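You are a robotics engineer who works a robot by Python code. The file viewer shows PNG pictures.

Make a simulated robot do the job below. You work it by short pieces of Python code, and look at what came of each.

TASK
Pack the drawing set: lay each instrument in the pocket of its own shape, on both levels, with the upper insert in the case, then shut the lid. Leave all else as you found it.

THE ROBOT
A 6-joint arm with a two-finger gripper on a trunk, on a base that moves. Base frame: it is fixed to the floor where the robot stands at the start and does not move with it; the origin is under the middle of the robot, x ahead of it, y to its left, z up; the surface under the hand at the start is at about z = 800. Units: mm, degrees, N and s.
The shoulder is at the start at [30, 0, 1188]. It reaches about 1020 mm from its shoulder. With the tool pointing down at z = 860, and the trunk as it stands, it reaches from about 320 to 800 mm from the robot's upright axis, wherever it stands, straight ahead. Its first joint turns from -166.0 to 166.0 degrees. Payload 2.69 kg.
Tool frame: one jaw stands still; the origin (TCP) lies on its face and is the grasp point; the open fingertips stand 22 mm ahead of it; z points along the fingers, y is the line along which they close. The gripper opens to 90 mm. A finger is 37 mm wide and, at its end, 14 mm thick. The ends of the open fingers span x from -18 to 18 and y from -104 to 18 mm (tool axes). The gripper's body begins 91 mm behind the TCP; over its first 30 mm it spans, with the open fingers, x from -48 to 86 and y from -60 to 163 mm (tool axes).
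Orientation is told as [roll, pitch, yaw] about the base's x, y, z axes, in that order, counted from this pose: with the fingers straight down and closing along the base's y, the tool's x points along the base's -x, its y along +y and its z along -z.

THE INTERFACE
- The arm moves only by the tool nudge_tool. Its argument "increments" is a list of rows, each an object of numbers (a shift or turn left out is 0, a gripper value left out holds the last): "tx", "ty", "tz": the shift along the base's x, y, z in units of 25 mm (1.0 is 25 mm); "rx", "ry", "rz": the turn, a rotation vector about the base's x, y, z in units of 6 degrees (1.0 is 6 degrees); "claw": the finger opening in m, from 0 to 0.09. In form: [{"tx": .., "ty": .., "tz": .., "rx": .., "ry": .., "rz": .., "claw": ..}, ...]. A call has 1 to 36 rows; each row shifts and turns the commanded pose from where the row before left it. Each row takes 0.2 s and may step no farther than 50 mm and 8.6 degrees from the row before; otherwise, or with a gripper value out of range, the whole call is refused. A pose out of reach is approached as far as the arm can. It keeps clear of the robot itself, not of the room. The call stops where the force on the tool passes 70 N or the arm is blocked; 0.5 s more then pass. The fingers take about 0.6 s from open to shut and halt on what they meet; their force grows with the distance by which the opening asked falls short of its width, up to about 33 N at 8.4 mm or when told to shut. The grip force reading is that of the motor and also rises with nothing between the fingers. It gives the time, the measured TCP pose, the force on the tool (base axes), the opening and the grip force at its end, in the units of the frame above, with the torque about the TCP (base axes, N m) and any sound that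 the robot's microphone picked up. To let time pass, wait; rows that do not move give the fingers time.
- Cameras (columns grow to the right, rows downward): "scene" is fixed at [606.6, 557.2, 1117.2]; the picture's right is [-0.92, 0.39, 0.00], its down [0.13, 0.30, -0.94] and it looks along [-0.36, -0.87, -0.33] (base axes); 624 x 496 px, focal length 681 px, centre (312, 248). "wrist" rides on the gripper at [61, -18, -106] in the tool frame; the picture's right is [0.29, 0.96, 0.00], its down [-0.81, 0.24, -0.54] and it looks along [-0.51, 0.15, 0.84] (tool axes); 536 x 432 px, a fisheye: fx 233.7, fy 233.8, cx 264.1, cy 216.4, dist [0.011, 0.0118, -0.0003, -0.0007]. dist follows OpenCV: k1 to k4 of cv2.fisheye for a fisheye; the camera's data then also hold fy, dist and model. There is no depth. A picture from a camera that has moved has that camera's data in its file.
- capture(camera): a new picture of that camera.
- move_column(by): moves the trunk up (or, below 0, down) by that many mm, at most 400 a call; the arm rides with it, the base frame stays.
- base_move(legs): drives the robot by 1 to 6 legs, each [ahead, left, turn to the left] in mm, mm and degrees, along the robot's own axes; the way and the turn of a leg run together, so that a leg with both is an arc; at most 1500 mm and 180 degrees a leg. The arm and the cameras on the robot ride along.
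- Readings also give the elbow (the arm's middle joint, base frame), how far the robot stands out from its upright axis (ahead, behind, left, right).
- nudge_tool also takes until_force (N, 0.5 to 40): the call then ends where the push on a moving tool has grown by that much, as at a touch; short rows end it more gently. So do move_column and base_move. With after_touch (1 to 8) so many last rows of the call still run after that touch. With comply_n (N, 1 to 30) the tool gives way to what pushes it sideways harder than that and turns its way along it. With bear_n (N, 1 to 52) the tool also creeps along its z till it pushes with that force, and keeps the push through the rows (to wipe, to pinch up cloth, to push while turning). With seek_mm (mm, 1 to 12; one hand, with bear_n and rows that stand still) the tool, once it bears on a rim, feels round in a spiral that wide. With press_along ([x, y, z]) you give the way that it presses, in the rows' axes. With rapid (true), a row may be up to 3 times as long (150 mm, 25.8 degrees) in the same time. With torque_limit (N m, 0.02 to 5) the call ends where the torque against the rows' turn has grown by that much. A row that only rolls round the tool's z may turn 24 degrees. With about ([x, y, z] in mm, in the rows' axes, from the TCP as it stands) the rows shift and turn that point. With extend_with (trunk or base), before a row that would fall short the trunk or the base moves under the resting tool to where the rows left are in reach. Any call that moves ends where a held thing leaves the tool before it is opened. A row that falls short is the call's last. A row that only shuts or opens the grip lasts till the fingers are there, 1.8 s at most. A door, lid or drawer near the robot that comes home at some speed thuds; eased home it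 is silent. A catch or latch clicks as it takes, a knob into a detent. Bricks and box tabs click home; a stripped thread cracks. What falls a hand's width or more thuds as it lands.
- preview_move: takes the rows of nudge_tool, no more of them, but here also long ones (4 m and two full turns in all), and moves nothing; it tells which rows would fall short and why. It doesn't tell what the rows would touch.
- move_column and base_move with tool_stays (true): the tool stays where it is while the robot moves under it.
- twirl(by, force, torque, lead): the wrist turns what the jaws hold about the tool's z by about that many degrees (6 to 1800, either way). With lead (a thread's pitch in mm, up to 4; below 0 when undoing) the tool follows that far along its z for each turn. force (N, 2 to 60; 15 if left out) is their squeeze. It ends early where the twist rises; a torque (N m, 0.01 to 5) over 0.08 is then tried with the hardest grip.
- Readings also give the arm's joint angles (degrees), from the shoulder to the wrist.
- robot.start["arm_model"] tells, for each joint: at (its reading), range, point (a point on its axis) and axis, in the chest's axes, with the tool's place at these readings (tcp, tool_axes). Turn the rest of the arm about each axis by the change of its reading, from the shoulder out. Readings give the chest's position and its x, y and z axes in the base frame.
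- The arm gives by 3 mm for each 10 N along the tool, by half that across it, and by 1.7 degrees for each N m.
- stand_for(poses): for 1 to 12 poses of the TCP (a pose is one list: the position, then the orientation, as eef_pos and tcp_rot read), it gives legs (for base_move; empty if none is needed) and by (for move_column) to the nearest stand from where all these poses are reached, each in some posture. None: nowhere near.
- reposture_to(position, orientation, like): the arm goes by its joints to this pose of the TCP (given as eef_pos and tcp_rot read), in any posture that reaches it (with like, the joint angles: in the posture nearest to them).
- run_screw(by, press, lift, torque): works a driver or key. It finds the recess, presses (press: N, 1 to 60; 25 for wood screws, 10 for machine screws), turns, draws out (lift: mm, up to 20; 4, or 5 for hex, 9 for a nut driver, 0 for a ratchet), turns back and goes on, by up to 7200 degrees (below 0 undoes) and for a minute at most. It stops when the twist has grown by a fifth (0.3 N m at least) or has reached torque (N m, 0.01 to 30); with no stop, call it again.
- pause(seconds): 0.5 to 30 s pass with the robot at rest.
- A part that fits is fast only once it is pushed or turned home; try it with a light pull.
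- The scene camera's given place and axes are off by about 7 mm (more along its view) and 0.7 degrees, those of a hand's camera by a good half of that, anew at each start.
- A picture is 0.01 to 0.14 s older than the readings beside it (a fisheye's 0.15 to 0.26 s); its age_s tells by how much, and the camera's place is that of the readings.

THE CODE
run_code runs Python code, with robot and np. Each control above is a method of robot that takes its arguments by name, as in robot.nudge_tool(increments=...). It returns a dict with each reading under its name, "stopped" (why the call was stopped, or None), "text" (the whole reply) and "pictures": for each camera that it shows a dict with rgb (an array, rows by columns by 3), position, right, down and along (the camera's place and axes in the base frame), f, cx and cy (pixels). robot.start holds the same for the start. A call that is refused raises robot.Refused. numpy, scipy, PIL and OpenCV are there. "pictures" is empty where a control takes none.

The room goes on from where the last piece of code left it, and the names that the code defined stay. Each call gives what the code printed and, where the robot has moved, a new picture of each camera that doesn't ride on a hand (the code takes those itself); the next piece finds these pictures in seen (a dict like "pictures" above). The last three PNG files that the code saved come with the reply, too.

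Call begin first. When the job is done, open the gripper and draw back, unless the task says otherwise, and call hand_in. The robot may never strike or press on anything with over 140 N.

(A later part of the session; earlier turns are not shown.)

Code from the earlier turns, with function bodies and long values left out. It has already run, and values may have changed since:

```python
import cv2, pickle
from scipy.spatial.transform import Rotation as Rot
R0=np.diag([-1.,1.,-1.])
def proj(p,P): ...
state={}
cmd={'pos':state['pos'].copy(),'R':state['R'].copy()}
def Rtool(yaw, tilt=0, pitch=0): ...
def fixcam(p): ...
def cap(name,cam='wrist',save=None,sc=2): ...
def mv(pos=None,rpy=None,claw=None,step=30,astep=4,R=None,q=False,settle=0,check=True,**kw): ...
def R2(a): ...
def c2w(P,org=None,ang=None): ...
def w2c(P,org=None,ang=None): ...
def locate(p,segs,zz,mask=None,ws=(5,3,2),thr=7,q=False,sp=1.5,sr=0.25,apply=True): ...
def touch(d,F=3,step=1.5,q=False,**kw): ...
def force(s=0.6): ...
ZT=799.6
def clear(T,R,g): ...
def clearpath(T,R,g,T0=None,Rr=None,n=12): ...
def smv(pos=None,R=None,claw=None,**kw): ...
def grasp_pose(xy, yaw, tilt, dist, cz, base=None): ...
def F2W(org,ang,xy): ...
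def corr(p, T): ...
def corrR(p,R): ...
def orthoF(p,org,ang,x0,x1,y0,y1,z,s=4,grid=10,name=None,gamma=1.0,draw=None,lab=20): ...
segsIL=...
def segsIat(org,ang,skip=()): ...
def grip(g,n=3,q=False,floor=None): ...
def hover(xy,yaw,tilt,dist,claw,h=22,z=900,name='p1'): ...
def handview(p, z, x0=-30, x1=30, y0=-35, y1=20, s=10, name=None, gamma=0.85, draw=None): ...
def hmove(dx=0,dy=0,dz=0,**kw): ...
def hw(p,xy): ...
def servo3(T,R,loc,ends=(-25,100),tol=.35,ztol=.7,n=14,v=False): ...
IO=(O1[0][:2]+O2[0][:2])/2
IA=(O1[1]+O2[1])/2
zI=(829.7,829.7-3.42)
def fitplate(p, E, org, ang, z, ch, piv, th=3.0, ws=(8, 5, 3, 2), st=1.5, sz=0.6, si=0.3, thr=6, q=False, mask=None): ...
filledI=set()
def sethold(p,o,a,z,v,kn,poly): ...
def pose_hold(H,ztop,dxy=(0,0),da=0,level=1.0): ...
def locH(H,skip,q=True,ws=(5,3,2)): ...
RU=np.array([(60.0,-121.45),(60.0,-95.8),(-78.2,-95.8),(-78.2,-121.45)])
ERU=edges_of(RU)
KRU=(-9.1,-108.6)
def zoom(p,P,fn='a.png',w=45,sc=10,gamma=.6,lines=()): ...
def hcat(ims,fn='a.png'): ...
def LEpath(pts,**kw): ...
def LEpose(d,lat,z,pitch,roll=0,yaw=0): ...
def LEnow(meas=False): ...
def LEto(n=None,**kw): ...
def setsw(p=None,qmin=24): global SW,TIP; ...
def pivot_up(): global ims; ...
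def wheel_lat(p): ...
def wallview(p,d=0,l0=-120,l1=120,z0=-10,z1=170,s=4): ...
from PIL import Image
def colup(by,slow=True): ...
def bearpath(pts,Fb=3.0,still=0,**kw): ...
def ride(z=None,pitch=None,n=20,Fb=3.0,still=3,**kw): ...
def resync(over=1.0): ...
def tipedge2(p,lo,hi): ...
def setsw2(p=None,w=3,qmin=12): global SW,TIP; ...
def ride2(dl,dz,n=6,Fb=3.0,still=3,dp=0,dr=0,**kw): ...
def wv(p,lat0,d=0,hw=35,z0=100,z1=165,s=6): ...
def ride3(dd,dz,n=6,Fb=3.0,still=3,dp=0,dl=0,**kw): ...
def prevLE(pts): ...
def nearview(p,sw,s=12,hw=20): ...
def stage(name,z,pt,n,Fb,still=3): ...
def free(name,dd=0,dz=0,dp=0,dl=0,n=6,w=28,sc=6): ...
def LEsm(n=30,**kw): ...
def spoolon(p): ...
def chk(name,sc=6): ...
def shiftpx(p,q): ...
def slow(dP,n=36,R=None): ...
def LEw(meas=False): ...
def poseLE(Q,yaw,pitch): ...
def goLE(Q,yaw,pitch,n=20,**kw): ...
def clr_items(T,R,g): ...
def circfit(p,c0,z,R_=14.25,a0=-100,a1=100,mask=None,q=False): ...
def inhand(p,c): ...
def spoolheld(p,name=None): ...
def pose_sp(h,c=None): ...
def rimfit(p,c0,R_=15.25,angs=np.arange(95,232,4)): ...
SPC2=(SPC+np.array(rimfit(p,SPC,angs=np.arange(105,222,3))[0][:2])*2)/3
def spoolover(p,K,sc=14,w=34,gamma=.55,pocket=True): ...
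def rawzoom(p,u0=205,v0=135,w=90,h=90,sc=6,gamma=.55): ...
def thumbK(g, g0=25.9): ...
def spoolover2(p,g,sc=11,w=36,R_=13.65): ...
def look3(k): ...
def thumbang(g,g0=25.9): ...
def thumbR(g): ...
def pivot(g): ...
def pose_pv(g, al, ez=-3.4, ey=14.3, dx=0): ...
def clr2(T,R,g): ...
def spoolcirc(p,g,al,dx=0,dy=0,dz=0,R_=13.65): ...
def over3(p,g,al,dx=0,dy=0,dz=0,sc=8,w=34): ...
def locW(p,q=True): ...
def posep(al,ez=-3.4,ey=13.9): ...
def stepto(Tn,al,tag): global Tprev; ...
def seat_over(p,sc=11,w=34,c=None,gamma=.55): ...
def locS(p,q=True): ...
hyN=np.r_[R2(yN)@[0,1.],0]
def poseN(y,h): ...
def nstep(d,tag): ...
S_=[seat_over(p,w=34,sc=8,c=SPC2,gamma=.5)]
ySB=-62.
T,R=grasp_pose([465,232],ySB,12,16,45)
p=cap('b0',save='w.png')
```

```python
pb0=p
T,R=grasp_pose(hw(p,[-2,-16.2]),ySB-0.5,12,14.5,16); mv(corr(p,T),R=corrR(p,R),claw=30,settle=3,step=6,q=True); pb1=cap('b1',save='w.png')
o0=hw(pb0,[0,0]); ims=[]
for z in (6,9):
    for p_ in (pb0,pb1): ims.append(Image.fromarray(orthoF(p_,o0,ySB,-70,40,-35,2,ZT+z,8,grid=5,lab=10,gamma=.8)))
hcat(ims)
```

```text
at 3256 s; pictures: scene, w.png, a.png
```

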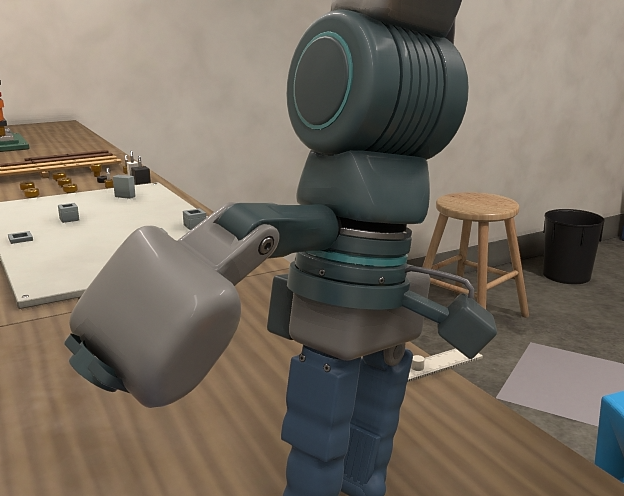

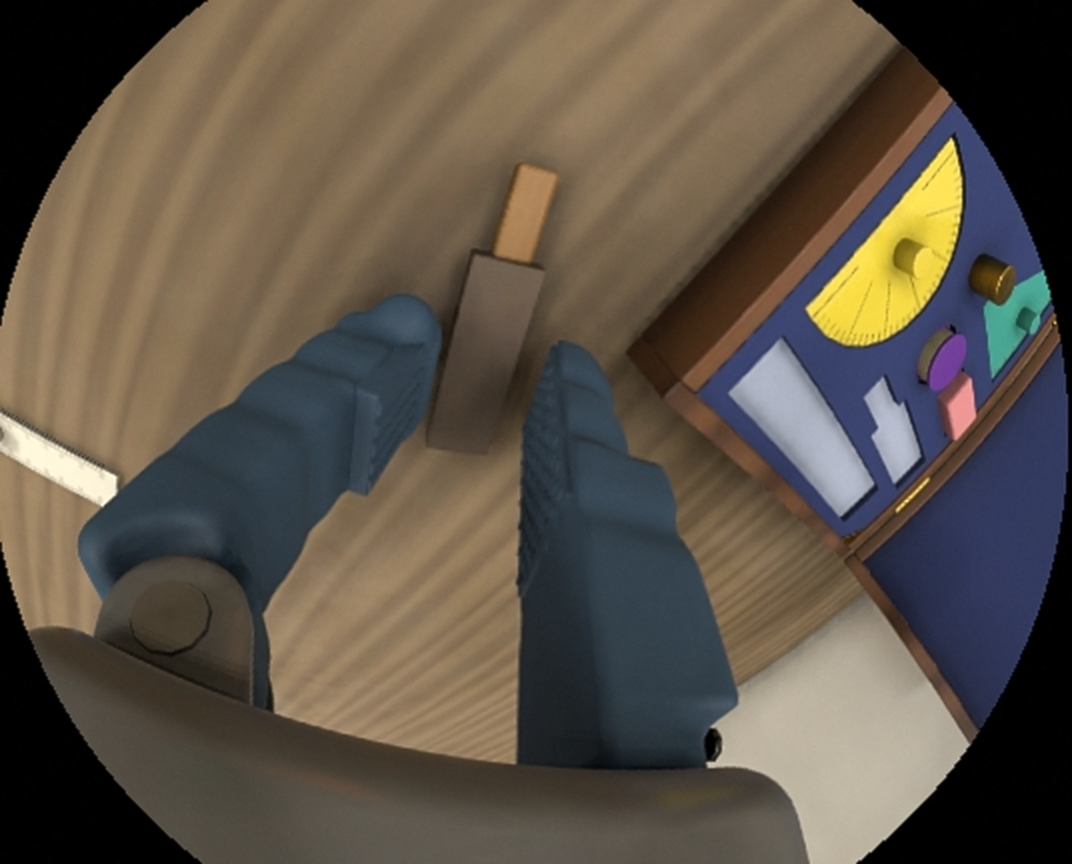

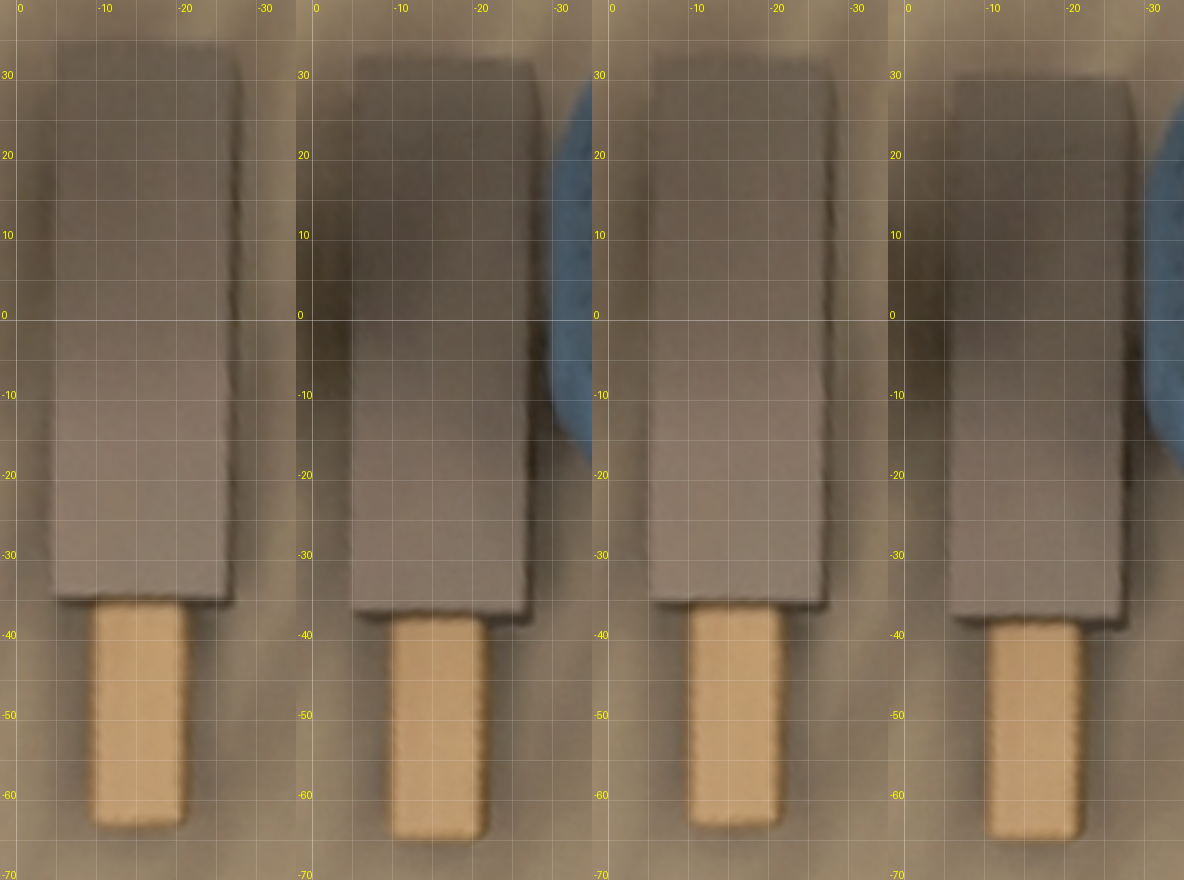

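```python
HB=7.5; yB=ySB-0.5
cB=o0+R2(ySB)@[-2.6,-16.3]    # body centre as seen in pb1 (at the top's height)
T,R=grasp_pose(cB+R2(yB)@[-1.5,0],yB,12.3,14.2,11); mv(corr(pb1,T),R=corrR(pb1,R),claw=27,settle=3,step=3,q=True,check=False)
SBP=np.array([[34.35,10.9],[34.35,-10.9],[-34.35,-10.9],[-34.35,-5.85],[-62.3,-5.85],[-62.3,5.85],[-34.35,5.85],[-34.35,10.9]])
p=cap('b2'); I1=Image.fromarray(handview(p,ZT+HB,-70,45,-35,10,8,draw=[SBP+[1.5,-14.2]]))
hmove(dz=-5,step=2.5); r=touch([0,0,-9],2.8,1.0); print(force())
p=cap('b3'); I2=Image.fromarray(handview(p,ZT+HB,-70,45,-35,10,8,draw=[SBP+[1.5,-14.2]])); print((p['tcp']+22*p['R'][:,2])[2]-ZT)
hcat([I1,I2])
```

```text
touch [469.7, 238.6, 824.9] [11.9, 0.0, -62.5] F [-0.6, 0.4, 1.1] gap 26.8 stopped stopped in row 5: the force on the tool 
(array([ 0. , -0.1,  0.4]), array([-0.04,  0.  ,  0.  ]))
3.7728023277608145
at 3260 s; pictures: scene, a.png
```

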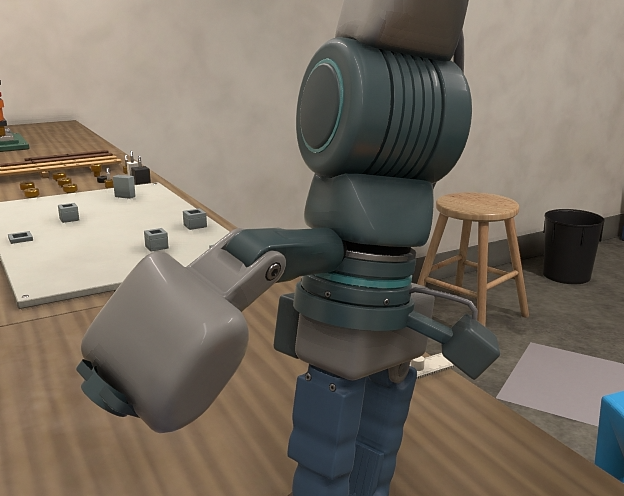

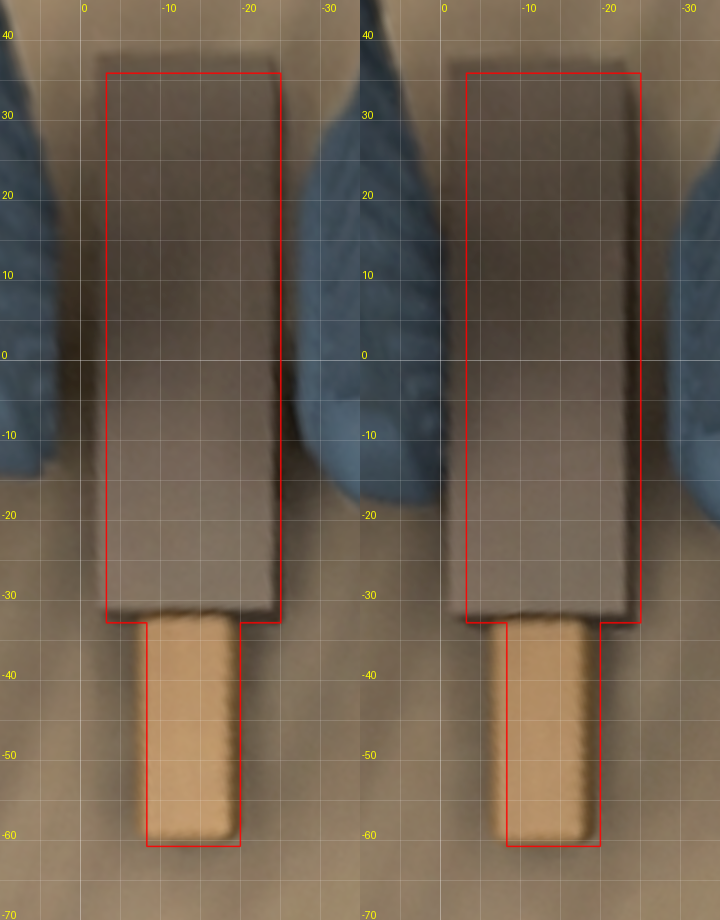

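```python
hmove(dy=1.6,dx=1.0,dz=0.5,step=1)
for i in range(3):
    r=touch([0,0,-6],3.0,1.0); force(0.5); F=state['r']['mean force']; h=(state['pos']+22*state['R'][:,2])[2]-ZT; print(F,h)
    if F[2]>1.2 or h<1.0: break
hmove(dz=-0.9,step=1); print(force())
p=cap('b3'); I2=Image.fromarray(handview(p,ZT+HB,-70,45,-35,10,8,draw=[SBP+[1.5,-14.2]]))
grip(22,2); r=grip(16.5,3)
p3=cap('b4'); I3=Image.fromarray(handview(p3,ZT+HB,-70,45,-35,10,8,draw=[SBP+[1.5,-12.4]])); print((p3['tcp']+22*p3['R'][:,2])[2]-ZT)
hcat([I2,I3])
```

```text
touch [471.0, 239.4, 823.1] [11.9, 0.0, -62.5] F [-0.5, -1.0, -0.8] gap 26.8 stopped stopped in row 3: the force on the tool 
[0.06, -0.2, 0.06] 2.0728023277608827
touch [470.6, 238.3, 823.7] [11.9, 0.0, -62.5] F [0.2, -0.8, -0.5] gap 26.8 stopped stopped in row 3: the force on the tool 
[-0.07, 0.12, 0.02] 2.6728023277607917
touch [470.6, 238.5, 823.8] [11.9, 0.0, -62.5] F [0.3, -0.3, 0.4] gap 26.8 stopped stopped in row 3: the force on the tool 
[-0.03, -0.28, 1.1] 1.8728351155496057
(array([ 0.7, -0.5,  2.3]), array([-0.06,  0.04, -0.02]))
grip: gap 21.6 force 0.3 F [0.8, -0.5, 0.3] pos [472.0, 240.1, 823.2] None
grip: gap 20.5 force 15.4 F [-0.6, 0.0, 0.2] pos [471.9, 240.3, 823.5] None
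2.3890636619455563
at 3269 s; pictures: scene, a.png
```

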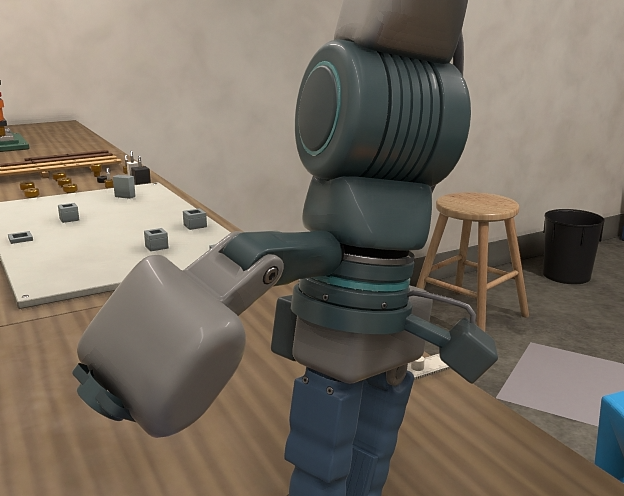

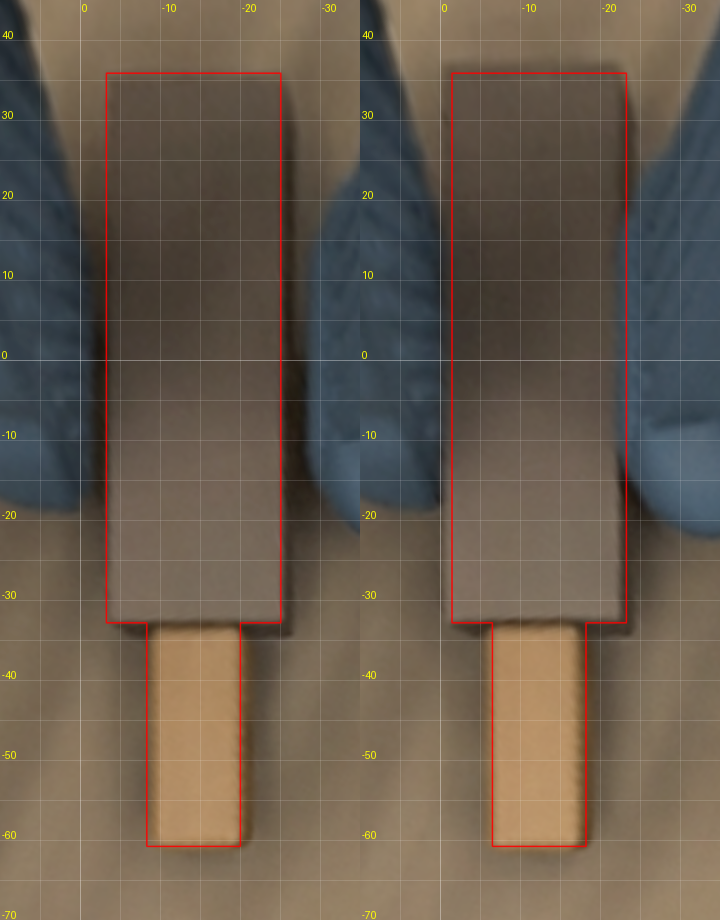

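```python
hmove(dz=15,step=3,settle=2); p4=cap('b5',save='w.png'); print(state['r']['finger_gap'],state['r']['grasp_force'])
zb=ZT+HB+p4['tcp'][2]-p3['tcp'][2]
BO=[1.9,-11.8]
hcat([Image.fromarray(handview(p3,ZT+HB,-70,45,-35,10,8,draw=[SBP+BO])),Image.fromarray(handview(p4,zb,-70,45,-35,10,8,draw=[SBP+BO]))])
```

```text
20.5 15.5
at 3271 s; pictures: scene, w.png, a.png
```

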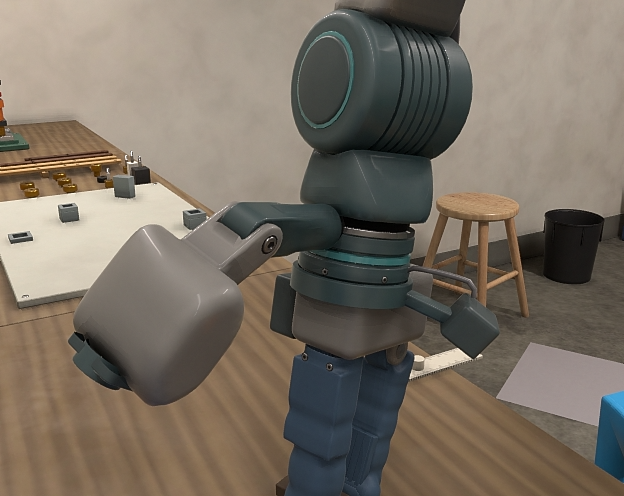

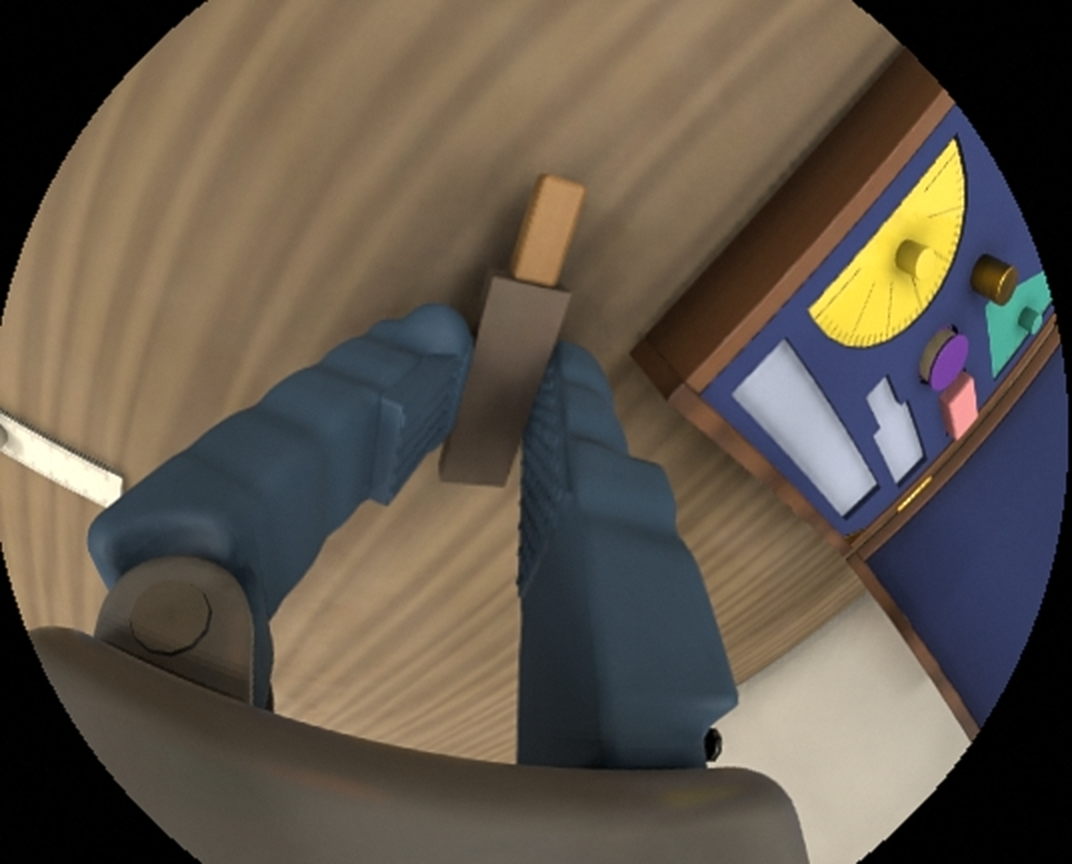

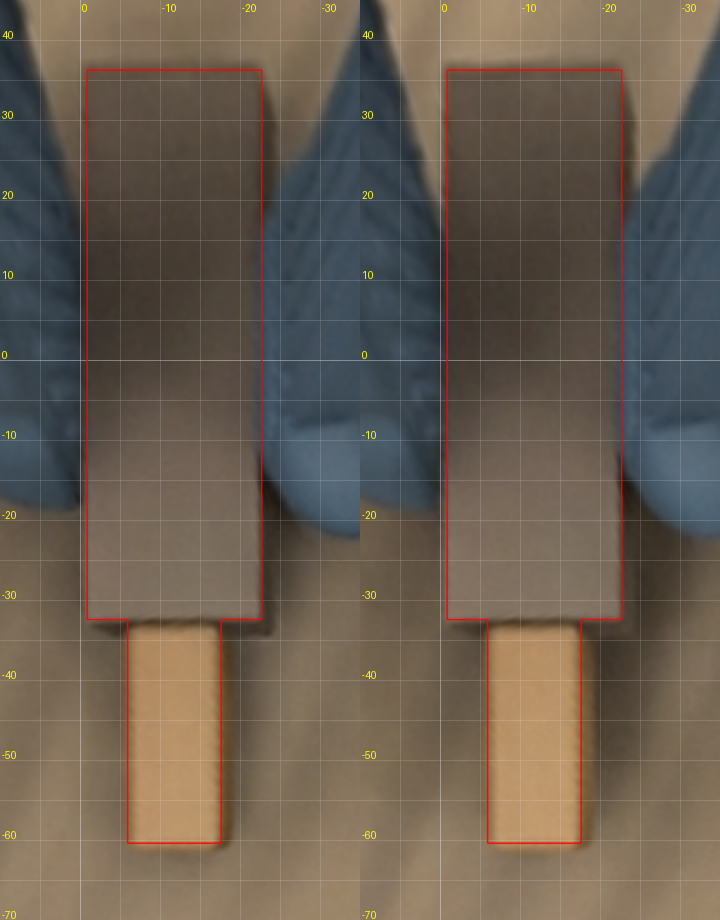

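```python
HB=8.7; KB=np.array([44.85,-74.5]); polyB=SBP+KB
yaw3=np.degrees(np.arctan2(-p3['R'][1,0],-p3['R'][0,0])); cw=hw(p3,[1.6,-11.85])
HBk=sethold(p3,cw-R2(yaw3)@KB,yaw3,ZT+HB,np.zeros(7),KB,polyB)
T,R=pose_hold(HBk,zI[0]+HB+1); print(clr_items(T,R,21),{k:round(float(v)) for k,v in clear(T,R,21)[0].items() if v<40},Rot.from_matrix(R@R0.T).as_euler('ZYX',degrees=True))
T,R=pose_hold(HBk,zI[0]+HB+24)
mv(np.r_[cmd['pos'][:2],898],q=True,step=10); smv([540,300,898],R,q=True,step=10,astep=3); smv(np.r_[T[:2],898],q=True,step=12); smv(T,q=True,settle=2,step=8)
p=cap('q0',save='w.png'); locH(HBk,[],q=False,ws=(8,5,3,2))(p); print(state['r']['finger_gap'],state['r']['joint angles'])
K=p['tcp']+p['R']@HBk['K']
hcat([Image.fromarray(handview(p,K[2],-70,45,-35,10,8,draw=[SBP+[1.6,-11.85]])),Image.fromarray(orthoF(p,IO,IA,-40,90,-130,-20,zI[0],7,draw=[[s_['a'],s_['b']] for s_ in segsIL if s_['name'] in ('sand','ruler')],lab=10))])
```

```text
{'fknob': 49.3, 'fprot': 79.5, 'feras': 3.0, 'flow': 3.3, 'tknob': 86.0, 'tprot': 90.3, 'teras': 40.6, 'tlow': 1.4} {'lid': 30} [ 4.93740978 -0.3        12.1       ]
loc n 76 inl 71 med 0.13 dv [ 0.16  2.15 -1.46  0.03 -0.16  0.23] sd [0.37 0.24 0.56] TCP [631.36 352.15 875.64]
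20.5 [-0.8, 60.2, 0.0, 77.4, 17.0, 44.1, -17.3]
at 3281 s; pictures: scene, w.png, a.png
```

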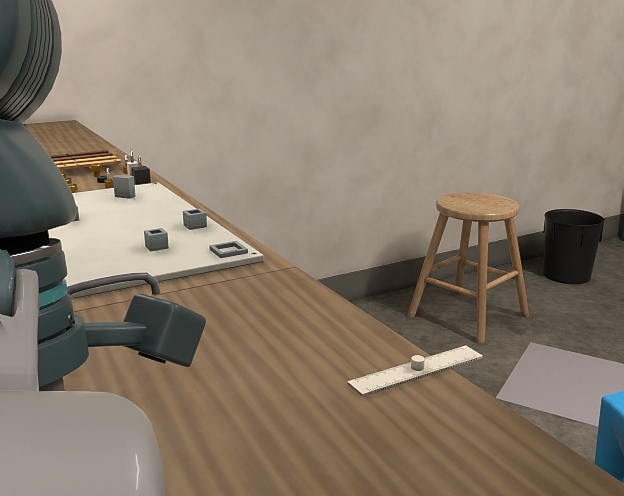

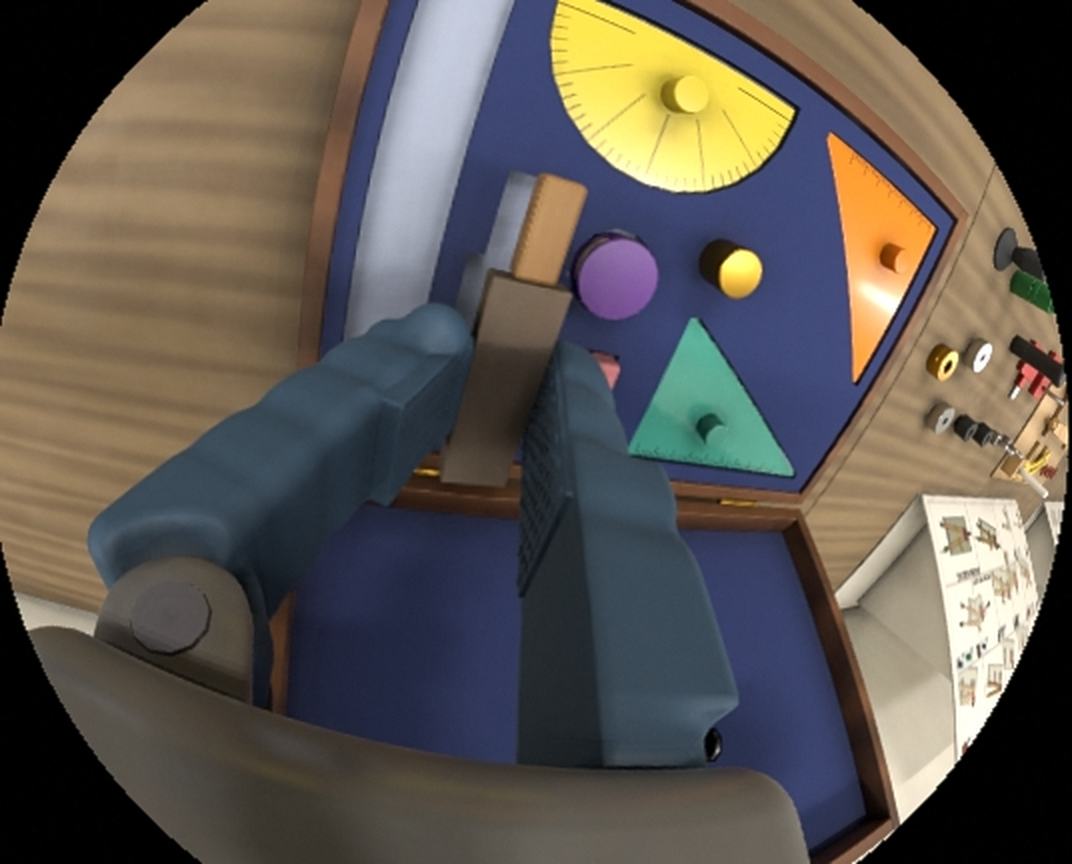

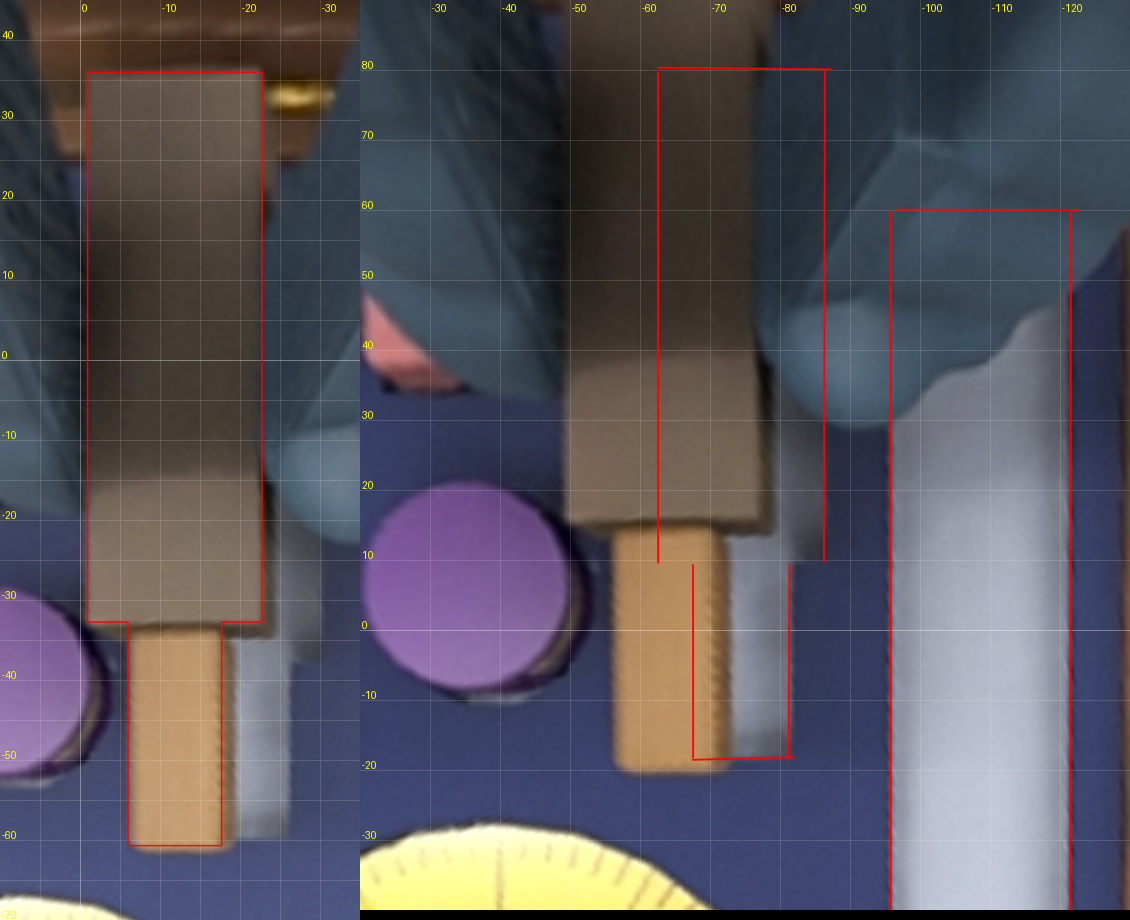

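```python
pref=p
def patch(p,box,s=3):
    x0,x1,y0,y1=box; xs=x1-(np.arange(int((x1-x0)*s))+.5)/s; ys=y1-(np.arange(int((y1-y0)*s))+.5)/s; X,Y=np.meshgrid(xs,ys,indexing='ij')
    W=np.concatenate([c2w(np.stack([X,Y],-1),IO,IA),np.full(X.shape+(1,),zI[0]-0.3)],-1); uv=proj(p,W).astype(np.float32)
    f=p['rgb'].astype(np.float32); g=(f[...,1]-f[...,2])/(f.sum(-1)+30)
    return cv2.GaussianBlur(cv2.remap(g,uv[...,0],uv[...,1],cv2.INTER_CUBIC),(0,0),1.2)
def pshift(p,q,box,s=3):
    A=patch(q,box,s); B=patch(p,box,s); M=np.eye(2,3,dtype=np.float32)
    cc,M=cv2.findTransformECC(A,B,M,cv2.MOTION_TRANSLATION,(3,60,1e-5),None,1); return np.array([-M[1,2]/s,-M[0,2]/s]),cc
BOXES=[(-42,-20,-66,-14),(4,34,-10,22)]
def locB(p,q=True):
    res=locH(HBk,[],q=q,ws=(6,4,3,2))(p)
    if res is None: return None
    try:
        S=[pshift(p,pref,b_) for b_ in BOXES]; dx=np.mean([s_[0][0] for s_ in S])
        if not q: print('  landmarks',[(s_[0].round(2),round(s_[1],2)) for s_ in S])
        if min(s_[1] for s_ in S)>0.9 and abs(dx)<4: p['tcp']=p['tcp']-np.r_[R2(IA)@[dx,0],0]; fixcam(p)
    except cv2.error: print('ecc failed')
    return p['tcp'],p['R']
T,R=pose_hold(HBk,zI[0]+HB+11); mv(corr(p,T),R=corrR(p,R),q=True,settle=2,step=5,check=False)
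p=cap('q1'); locB(p,q=False); p=servo3(T,R,locB,ends=(-35,60),tol=.6,ztol=1.0,n=4)
T,R=pose_hold(HBk,zI[0]+HB+3); mv(corr(p,T),R=corrR(p,R),q=True,settle=2,step=2.5,check=False); print(state['r']['ft_force'])
p=servo3(T,R,locB,ends=(-35,60),tol=.35,ztol=.8,n=10,v=True); locB(p,q=False)
def blockview(p,name='a.png'):
    K=p['tcp']+p['R']@HBk['K']; Rm=p['R']@HBk['R']; P3=np.c_[SBP,np.zeros(len(SBP))]; L=[]
    for dz,col in ((0,(255,0,0)),(-HB,(0,255,0))): Q=K+(P3+[0,0,dz])@Rm.T; L.append((np.vstack([np.linspace(a_,b_,6) for a_,b_ in zip(Q,np.roll(Q,-1,0))]),col))
    for s_ in segsIat(IO,IA):
        if s_['name']=='sand': L.append((np.c_[np.linspace(s_['a'],s_['b'],6),np.full(6,zI[0])],(0,255,255)))
    print('body centre off',(w2c(K[:2],IO,IA)-KB).round(2),'angle',round(np.degrees(np.arctan2(Rm[1,0],Rm[0,0]))-IA,2),'bottom above insert',round(K[2]-HB-zI[0],2))
    return zoom(p,K+Rm@[-38,0,-4],fn=name,w=52,sc=9,gamma=.6,lines=L)
blockview(p);
```

```text
loc n 58 inl 58 med 0.09 dv [-0.09  1.64 -1.15  0.02 -0.02  0.17] sd [2.5  0.29 0.49] TCP [633.91 350.84 864.15]
  landmarks [(array([-1.09, -0.1 ], dtype=float32), 0.99), (array([-1.08, -0.28], dtype=float32), 1.0)]
  servo 1 worst 0.25 [ 0.17 -0.06  0.35] [0.18 0.05 0.17] F [-0.3, 0.1, -0.2]
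[-0.5, -0.2, 0.1]
  servo 0 worst 1.52 [-0.83  1.07  0.25] [0.18 0.04 0.23] F [-0.5, -0.2, 0.1]
  servo 1 worst 1.06 [ 0.49  0.73 -0.81] [ 0.   -0.2  -0.18] F [0.3, -0.2, 0.3]
  servo 2 worst 0.27 [ 0.05 -0.15  0.22] [ 0.   -0.16 -0.16] F [-0.2, 0.1, -0.3]
loc n 55 inl 55 med 0.07 dv [-0.05  0.77 -2.62  0.02 -0.04 -0.  ] sd [2.49 0.27 0.47] TCP [634.05 349.97 856.38]
  landmarks [(array([-0.41, -0.17], dtype=float32), 0.99), (array([-0.41, -0.62], dtype=float32), 1.0)]
body centre off [-0.06  0.16] angle 0.16 bottom above insert 2.78
at 3287 s; pictures: scene, a.png
```

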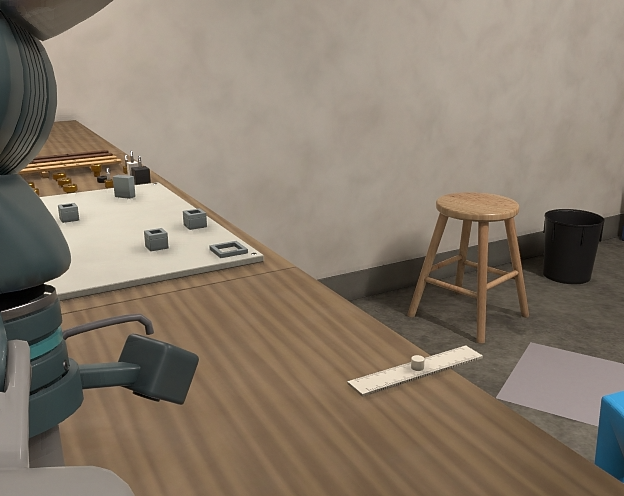

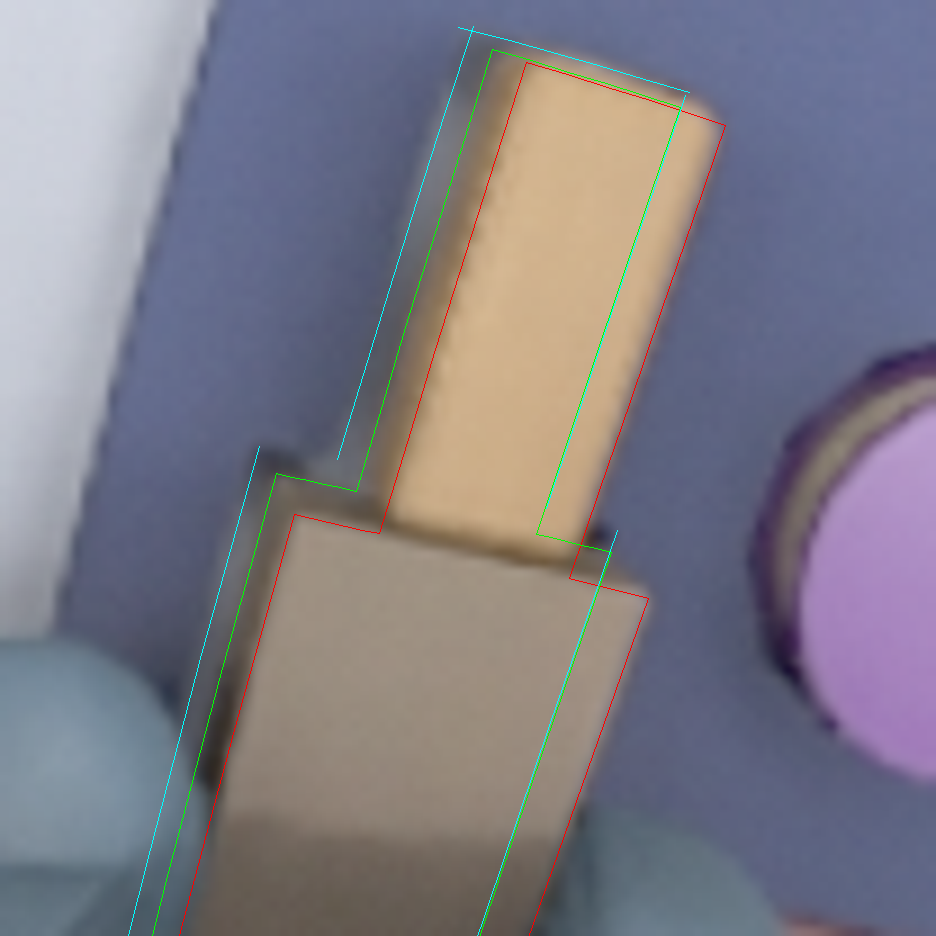

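```python
mv(cmd['pos']+np.r_[R2(IA)@[0.35,-0.1],-1.0],q=True,settle=1,step=1,check=False)
for k in range(5):
    hmove(dz=-0.8,step=.5,settle=0); force(0.5); F=np.array(state['r']['mean force']); p=cap('q3'); locB(p); print(F.round(1),end=' '); blockview(p)
    if F[2]>1.5: break
```

```text
[-0.2  0.1 -0.2] body centre off [0.92 2.47] angle 0.23 bottom above insert 0.56
[ 0.2  0.2 -0.3] body centre off [0.51 0.71] angle 0.18 bottom above insert -1.13
[ 0.3  0.1 -0.4] body centre off [0.21 0.29] angle 0.22 bottom above insert -1.44
[ 0.3 -0.2 -0.4] body centre off [0.42 0.81] angle 0.25 bottom above insert -1.73
[ 0.2 -0.7  0.1] body centre off [0.33 0.67] angle 0.16 bottom above insert -2.81
at 3293 s; pictures: scene, a.png
```

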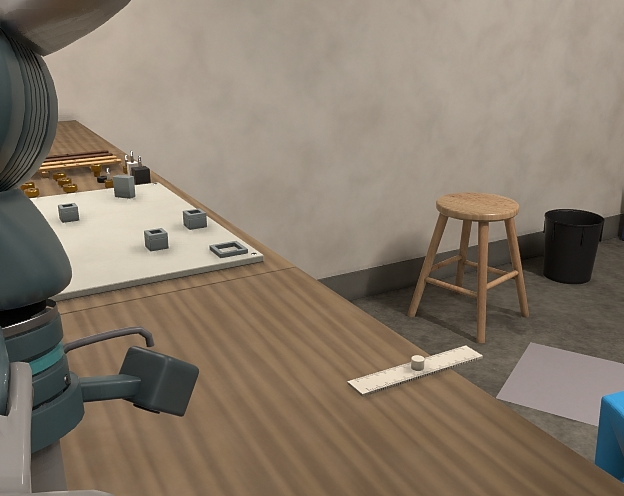

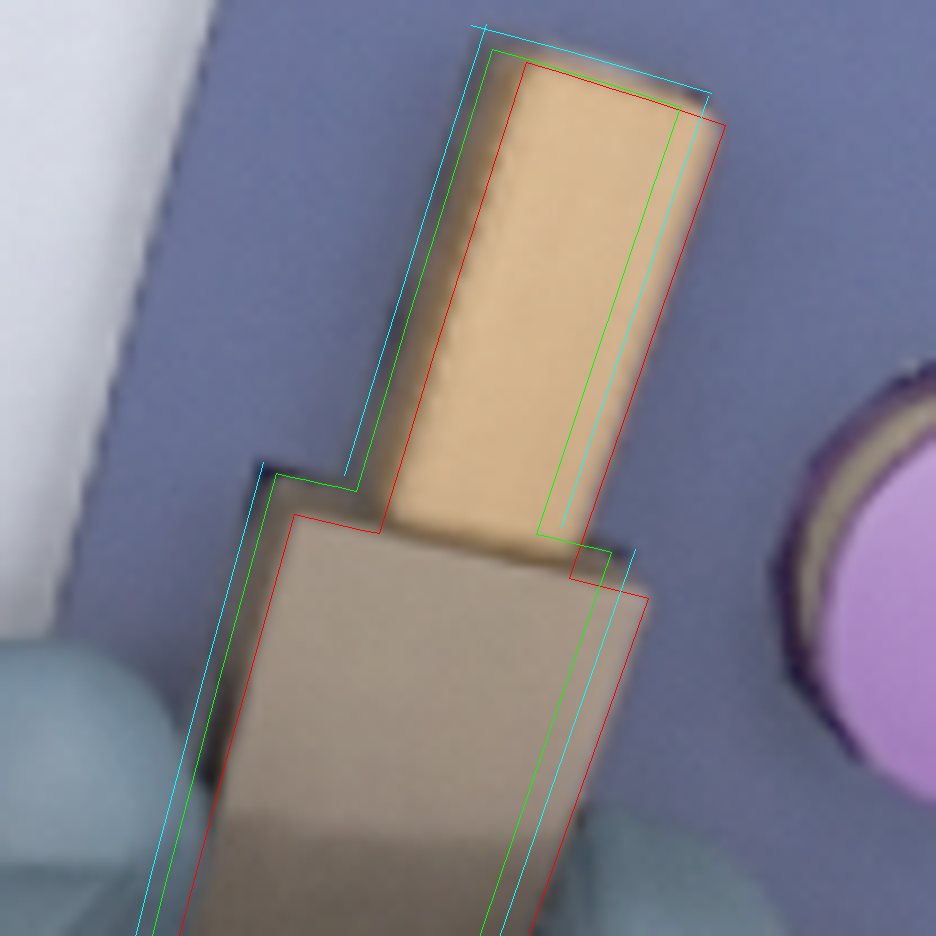

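```python
for k in range(4):
    hmove(dz=-0.7,step=.5,settle=0); force(0.5); F=np.array(state['r']['mean force']); print(F.round(1))
    if F[2]>1.0: break
hmove(dz=0.7,settle=0); grip(24,3,floor=800); p=cap('q4'); locB(p); I1=blockview(p,None)
hmove(dz=5,dy=0.3,step=1.2,settle=1); p=cap('q5'); locB(p); I2=blockview(p,None)
hcat([I1.resize((700,700)),I2.resize((700,700))])
```

```text
[0.4 0.6 2.8]
grip: gap 23.8 force 0.1 F [-0.6, 1.7, 4.8] pos [635.2, 349.1, 855.5] None
body centre off [0.53 1.36] angle 0.16 bottom above insert -1.75
body centre off [0.27 1.22] angle 0.23 bottom above insert 1.58
at 3297 s; pictures: scene, a.png
```

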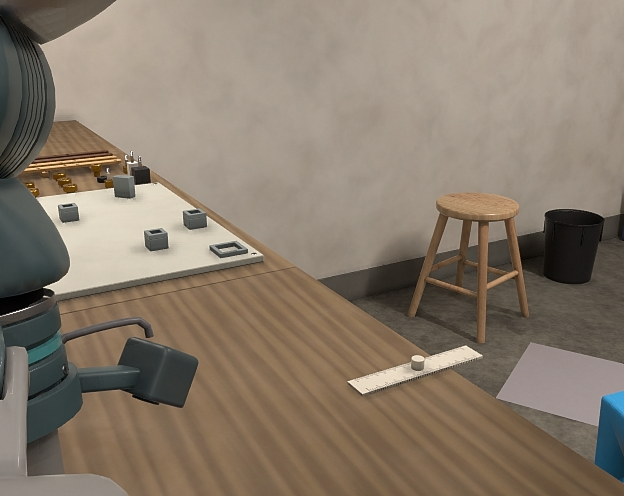

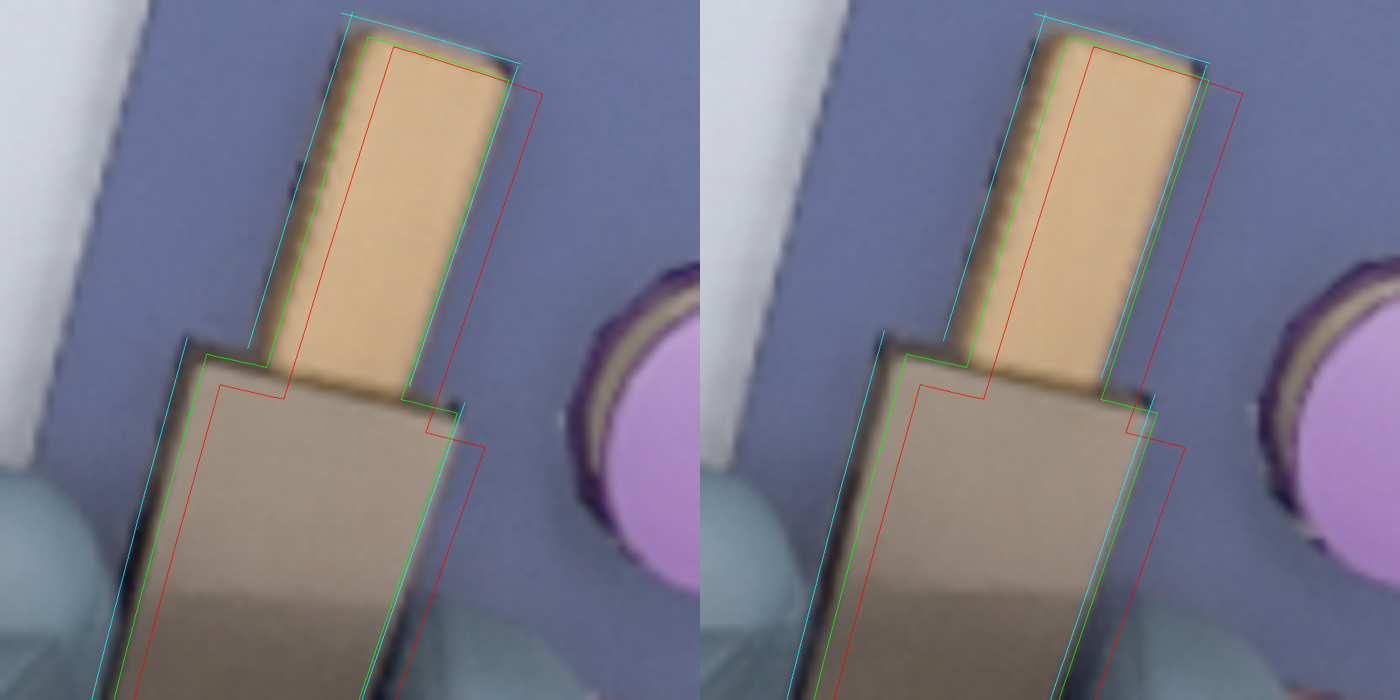

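```python
hmove(dz=14,step=3,settle=0); mv(cmd['pos']+[-10,0,28],q=True,step=8); filledI.add('sand')
def locR(p,q=True): return locate(p,[s_ for s_ in segsIat(IO,IA,filledI) if s_['kind']=='pocket'],zI,thr=5,q=q,ws=(8,5,3,2),sp=2.5,sr=.25)
def blockseat(p,sc=6,w=62):
    L=[]; Q=np.c_[c2w(polyB,IO,IA),np.full(len(polyB),zI[1]+HB)]; L.append((np.vstack([np.linspace(a_,b_,6) for a_,b_ in zip(Q,np.roll(Q,-1,0))]),(255,0,0)))
    for s_ in segsIat(IO,IA):
        if s_['name']=='sand': L.append((np.c_[np.linspace(s_['a'],s_['b'],6),np.full(6,zI[0])],(0,255,255)))
    return zoom(p,np.r_[F2W(IO,IA,[28,-74.5]),zI[0]],fn=None,w=w,sc=sc,gamma=.6,lines=L)
smv(np.r_[F2W(IO,IA,[10,-40]),zI[0]+66],Rtool(IA-3,8),claw=70,settle=3,q=True,step=8); p=cap('q22',save='w.png'); locR(p,q=False); S_=[blockseat(p)]
smv(np.r_[F2W(IO,IA,[-45,-50]),zI[0]+62],Rtool(IA-3,8,-4),settle=2,q=True,step=10); p=cap('q23'); locR(p,q=False); S_.append(blockseat(p))
hcat(S_)
```

```text
loc n 83 inl 83 med 0.06 dv [-0.26  1.23 -1.08  1.06 -0.03  0.18] sd [0.42 0.63 0.88] TCP [596.54 375.63 894.52]
loc n 101 inl 100 med 0.08 dv [ 0.08  1.5  -1.4   0.19 -0.34  0.3 ] sd [0.26 0.49 1.32] TCP [541.08 362.4  887.7 ]
at 3303 s; pictures: scene, w.png, a.png
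```

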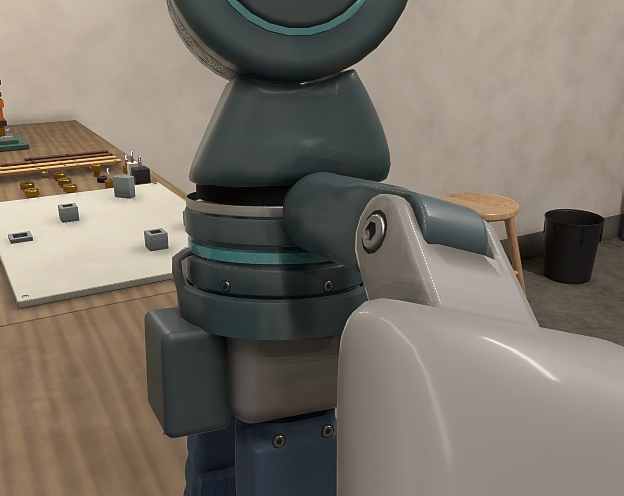

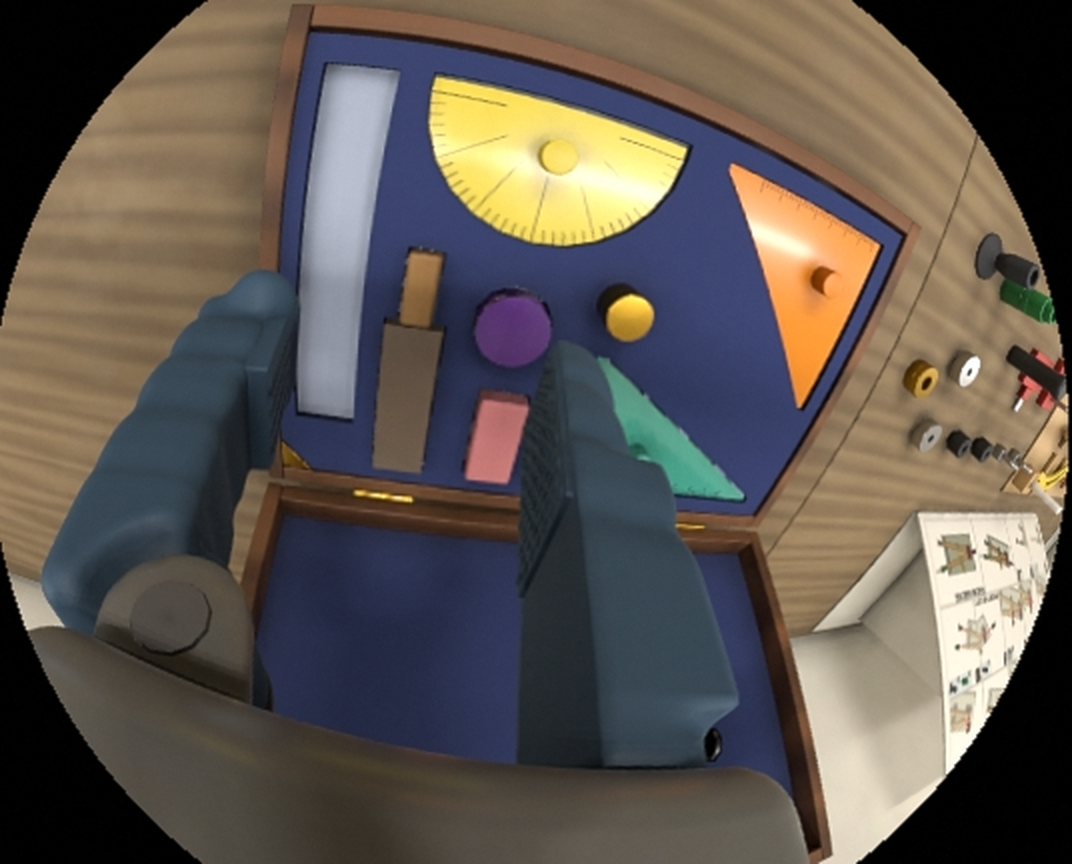

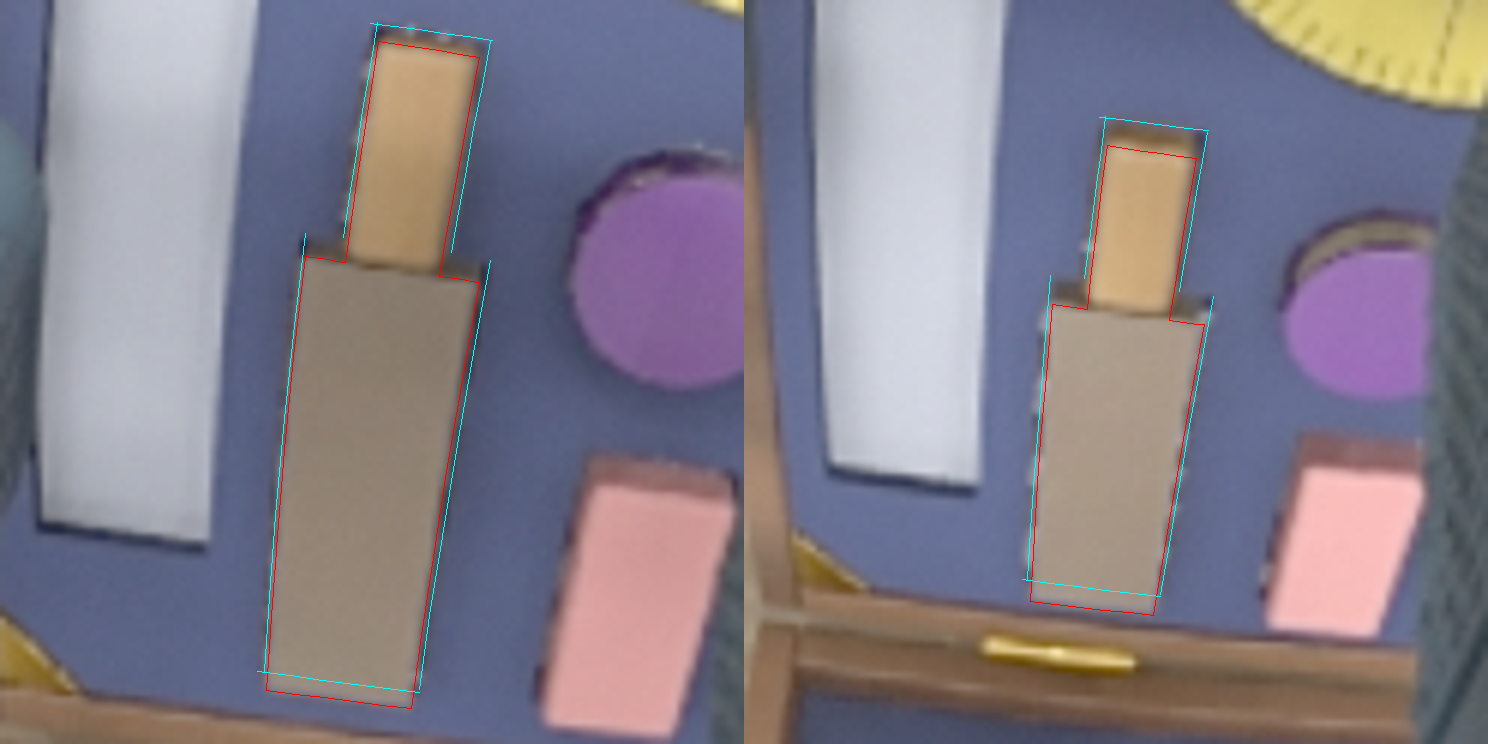

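```python
aR=6.0; kW=np.array([238,75])+69*np.array([np.cos(np.radians(6)),np.sin(np.radians(6))]); oR=kW-R2(aR)@np.array(KRU)
mv(cmd['pos']+[0,0,20],q=True); smv([450,250,915],Rtool(6,15),claw=20,q=True,step=15)
p=hover(kW,6,19,10.6,15.5,h=36,z=915)
oR,aR,v=fitplate(p,ERU,oR,aR,802.8,'lum',KRU,st=.2,sz=1.2); print(F2W(oR,aR,KRU),aR,state['r']['joint angles'])
orthoF(p,oR,aR,-85,70,-135,-85,802.8,6,draw=[RU],lab=10,name='o.png');
```

```text
t 3310.2 pos [303.7, 87.5, 857.4] rot [18.5, -0.1, 5.9] err [-2.6  1.9  1. ] [-0.5 -0.2 -0.1] F [0.6, -0.3, -0.1] gap 15.1 grip 0.1 J [28.4, 27.7, -73.8] stopped None 
plate n [ 2 27  7 21] 57 med 0.19 dxy [1.93 0.59] da 0.59 dz -0.34 tilt [-0.    0.02] inset+ 0.09
[308.55682916  82.80562379] 6.591301300540145 [40.2, 46.8, 0.0, 121.8, 28.4, 27.7, -73.8]
at 3310 s; pictures: scene, w.png, o.png
```

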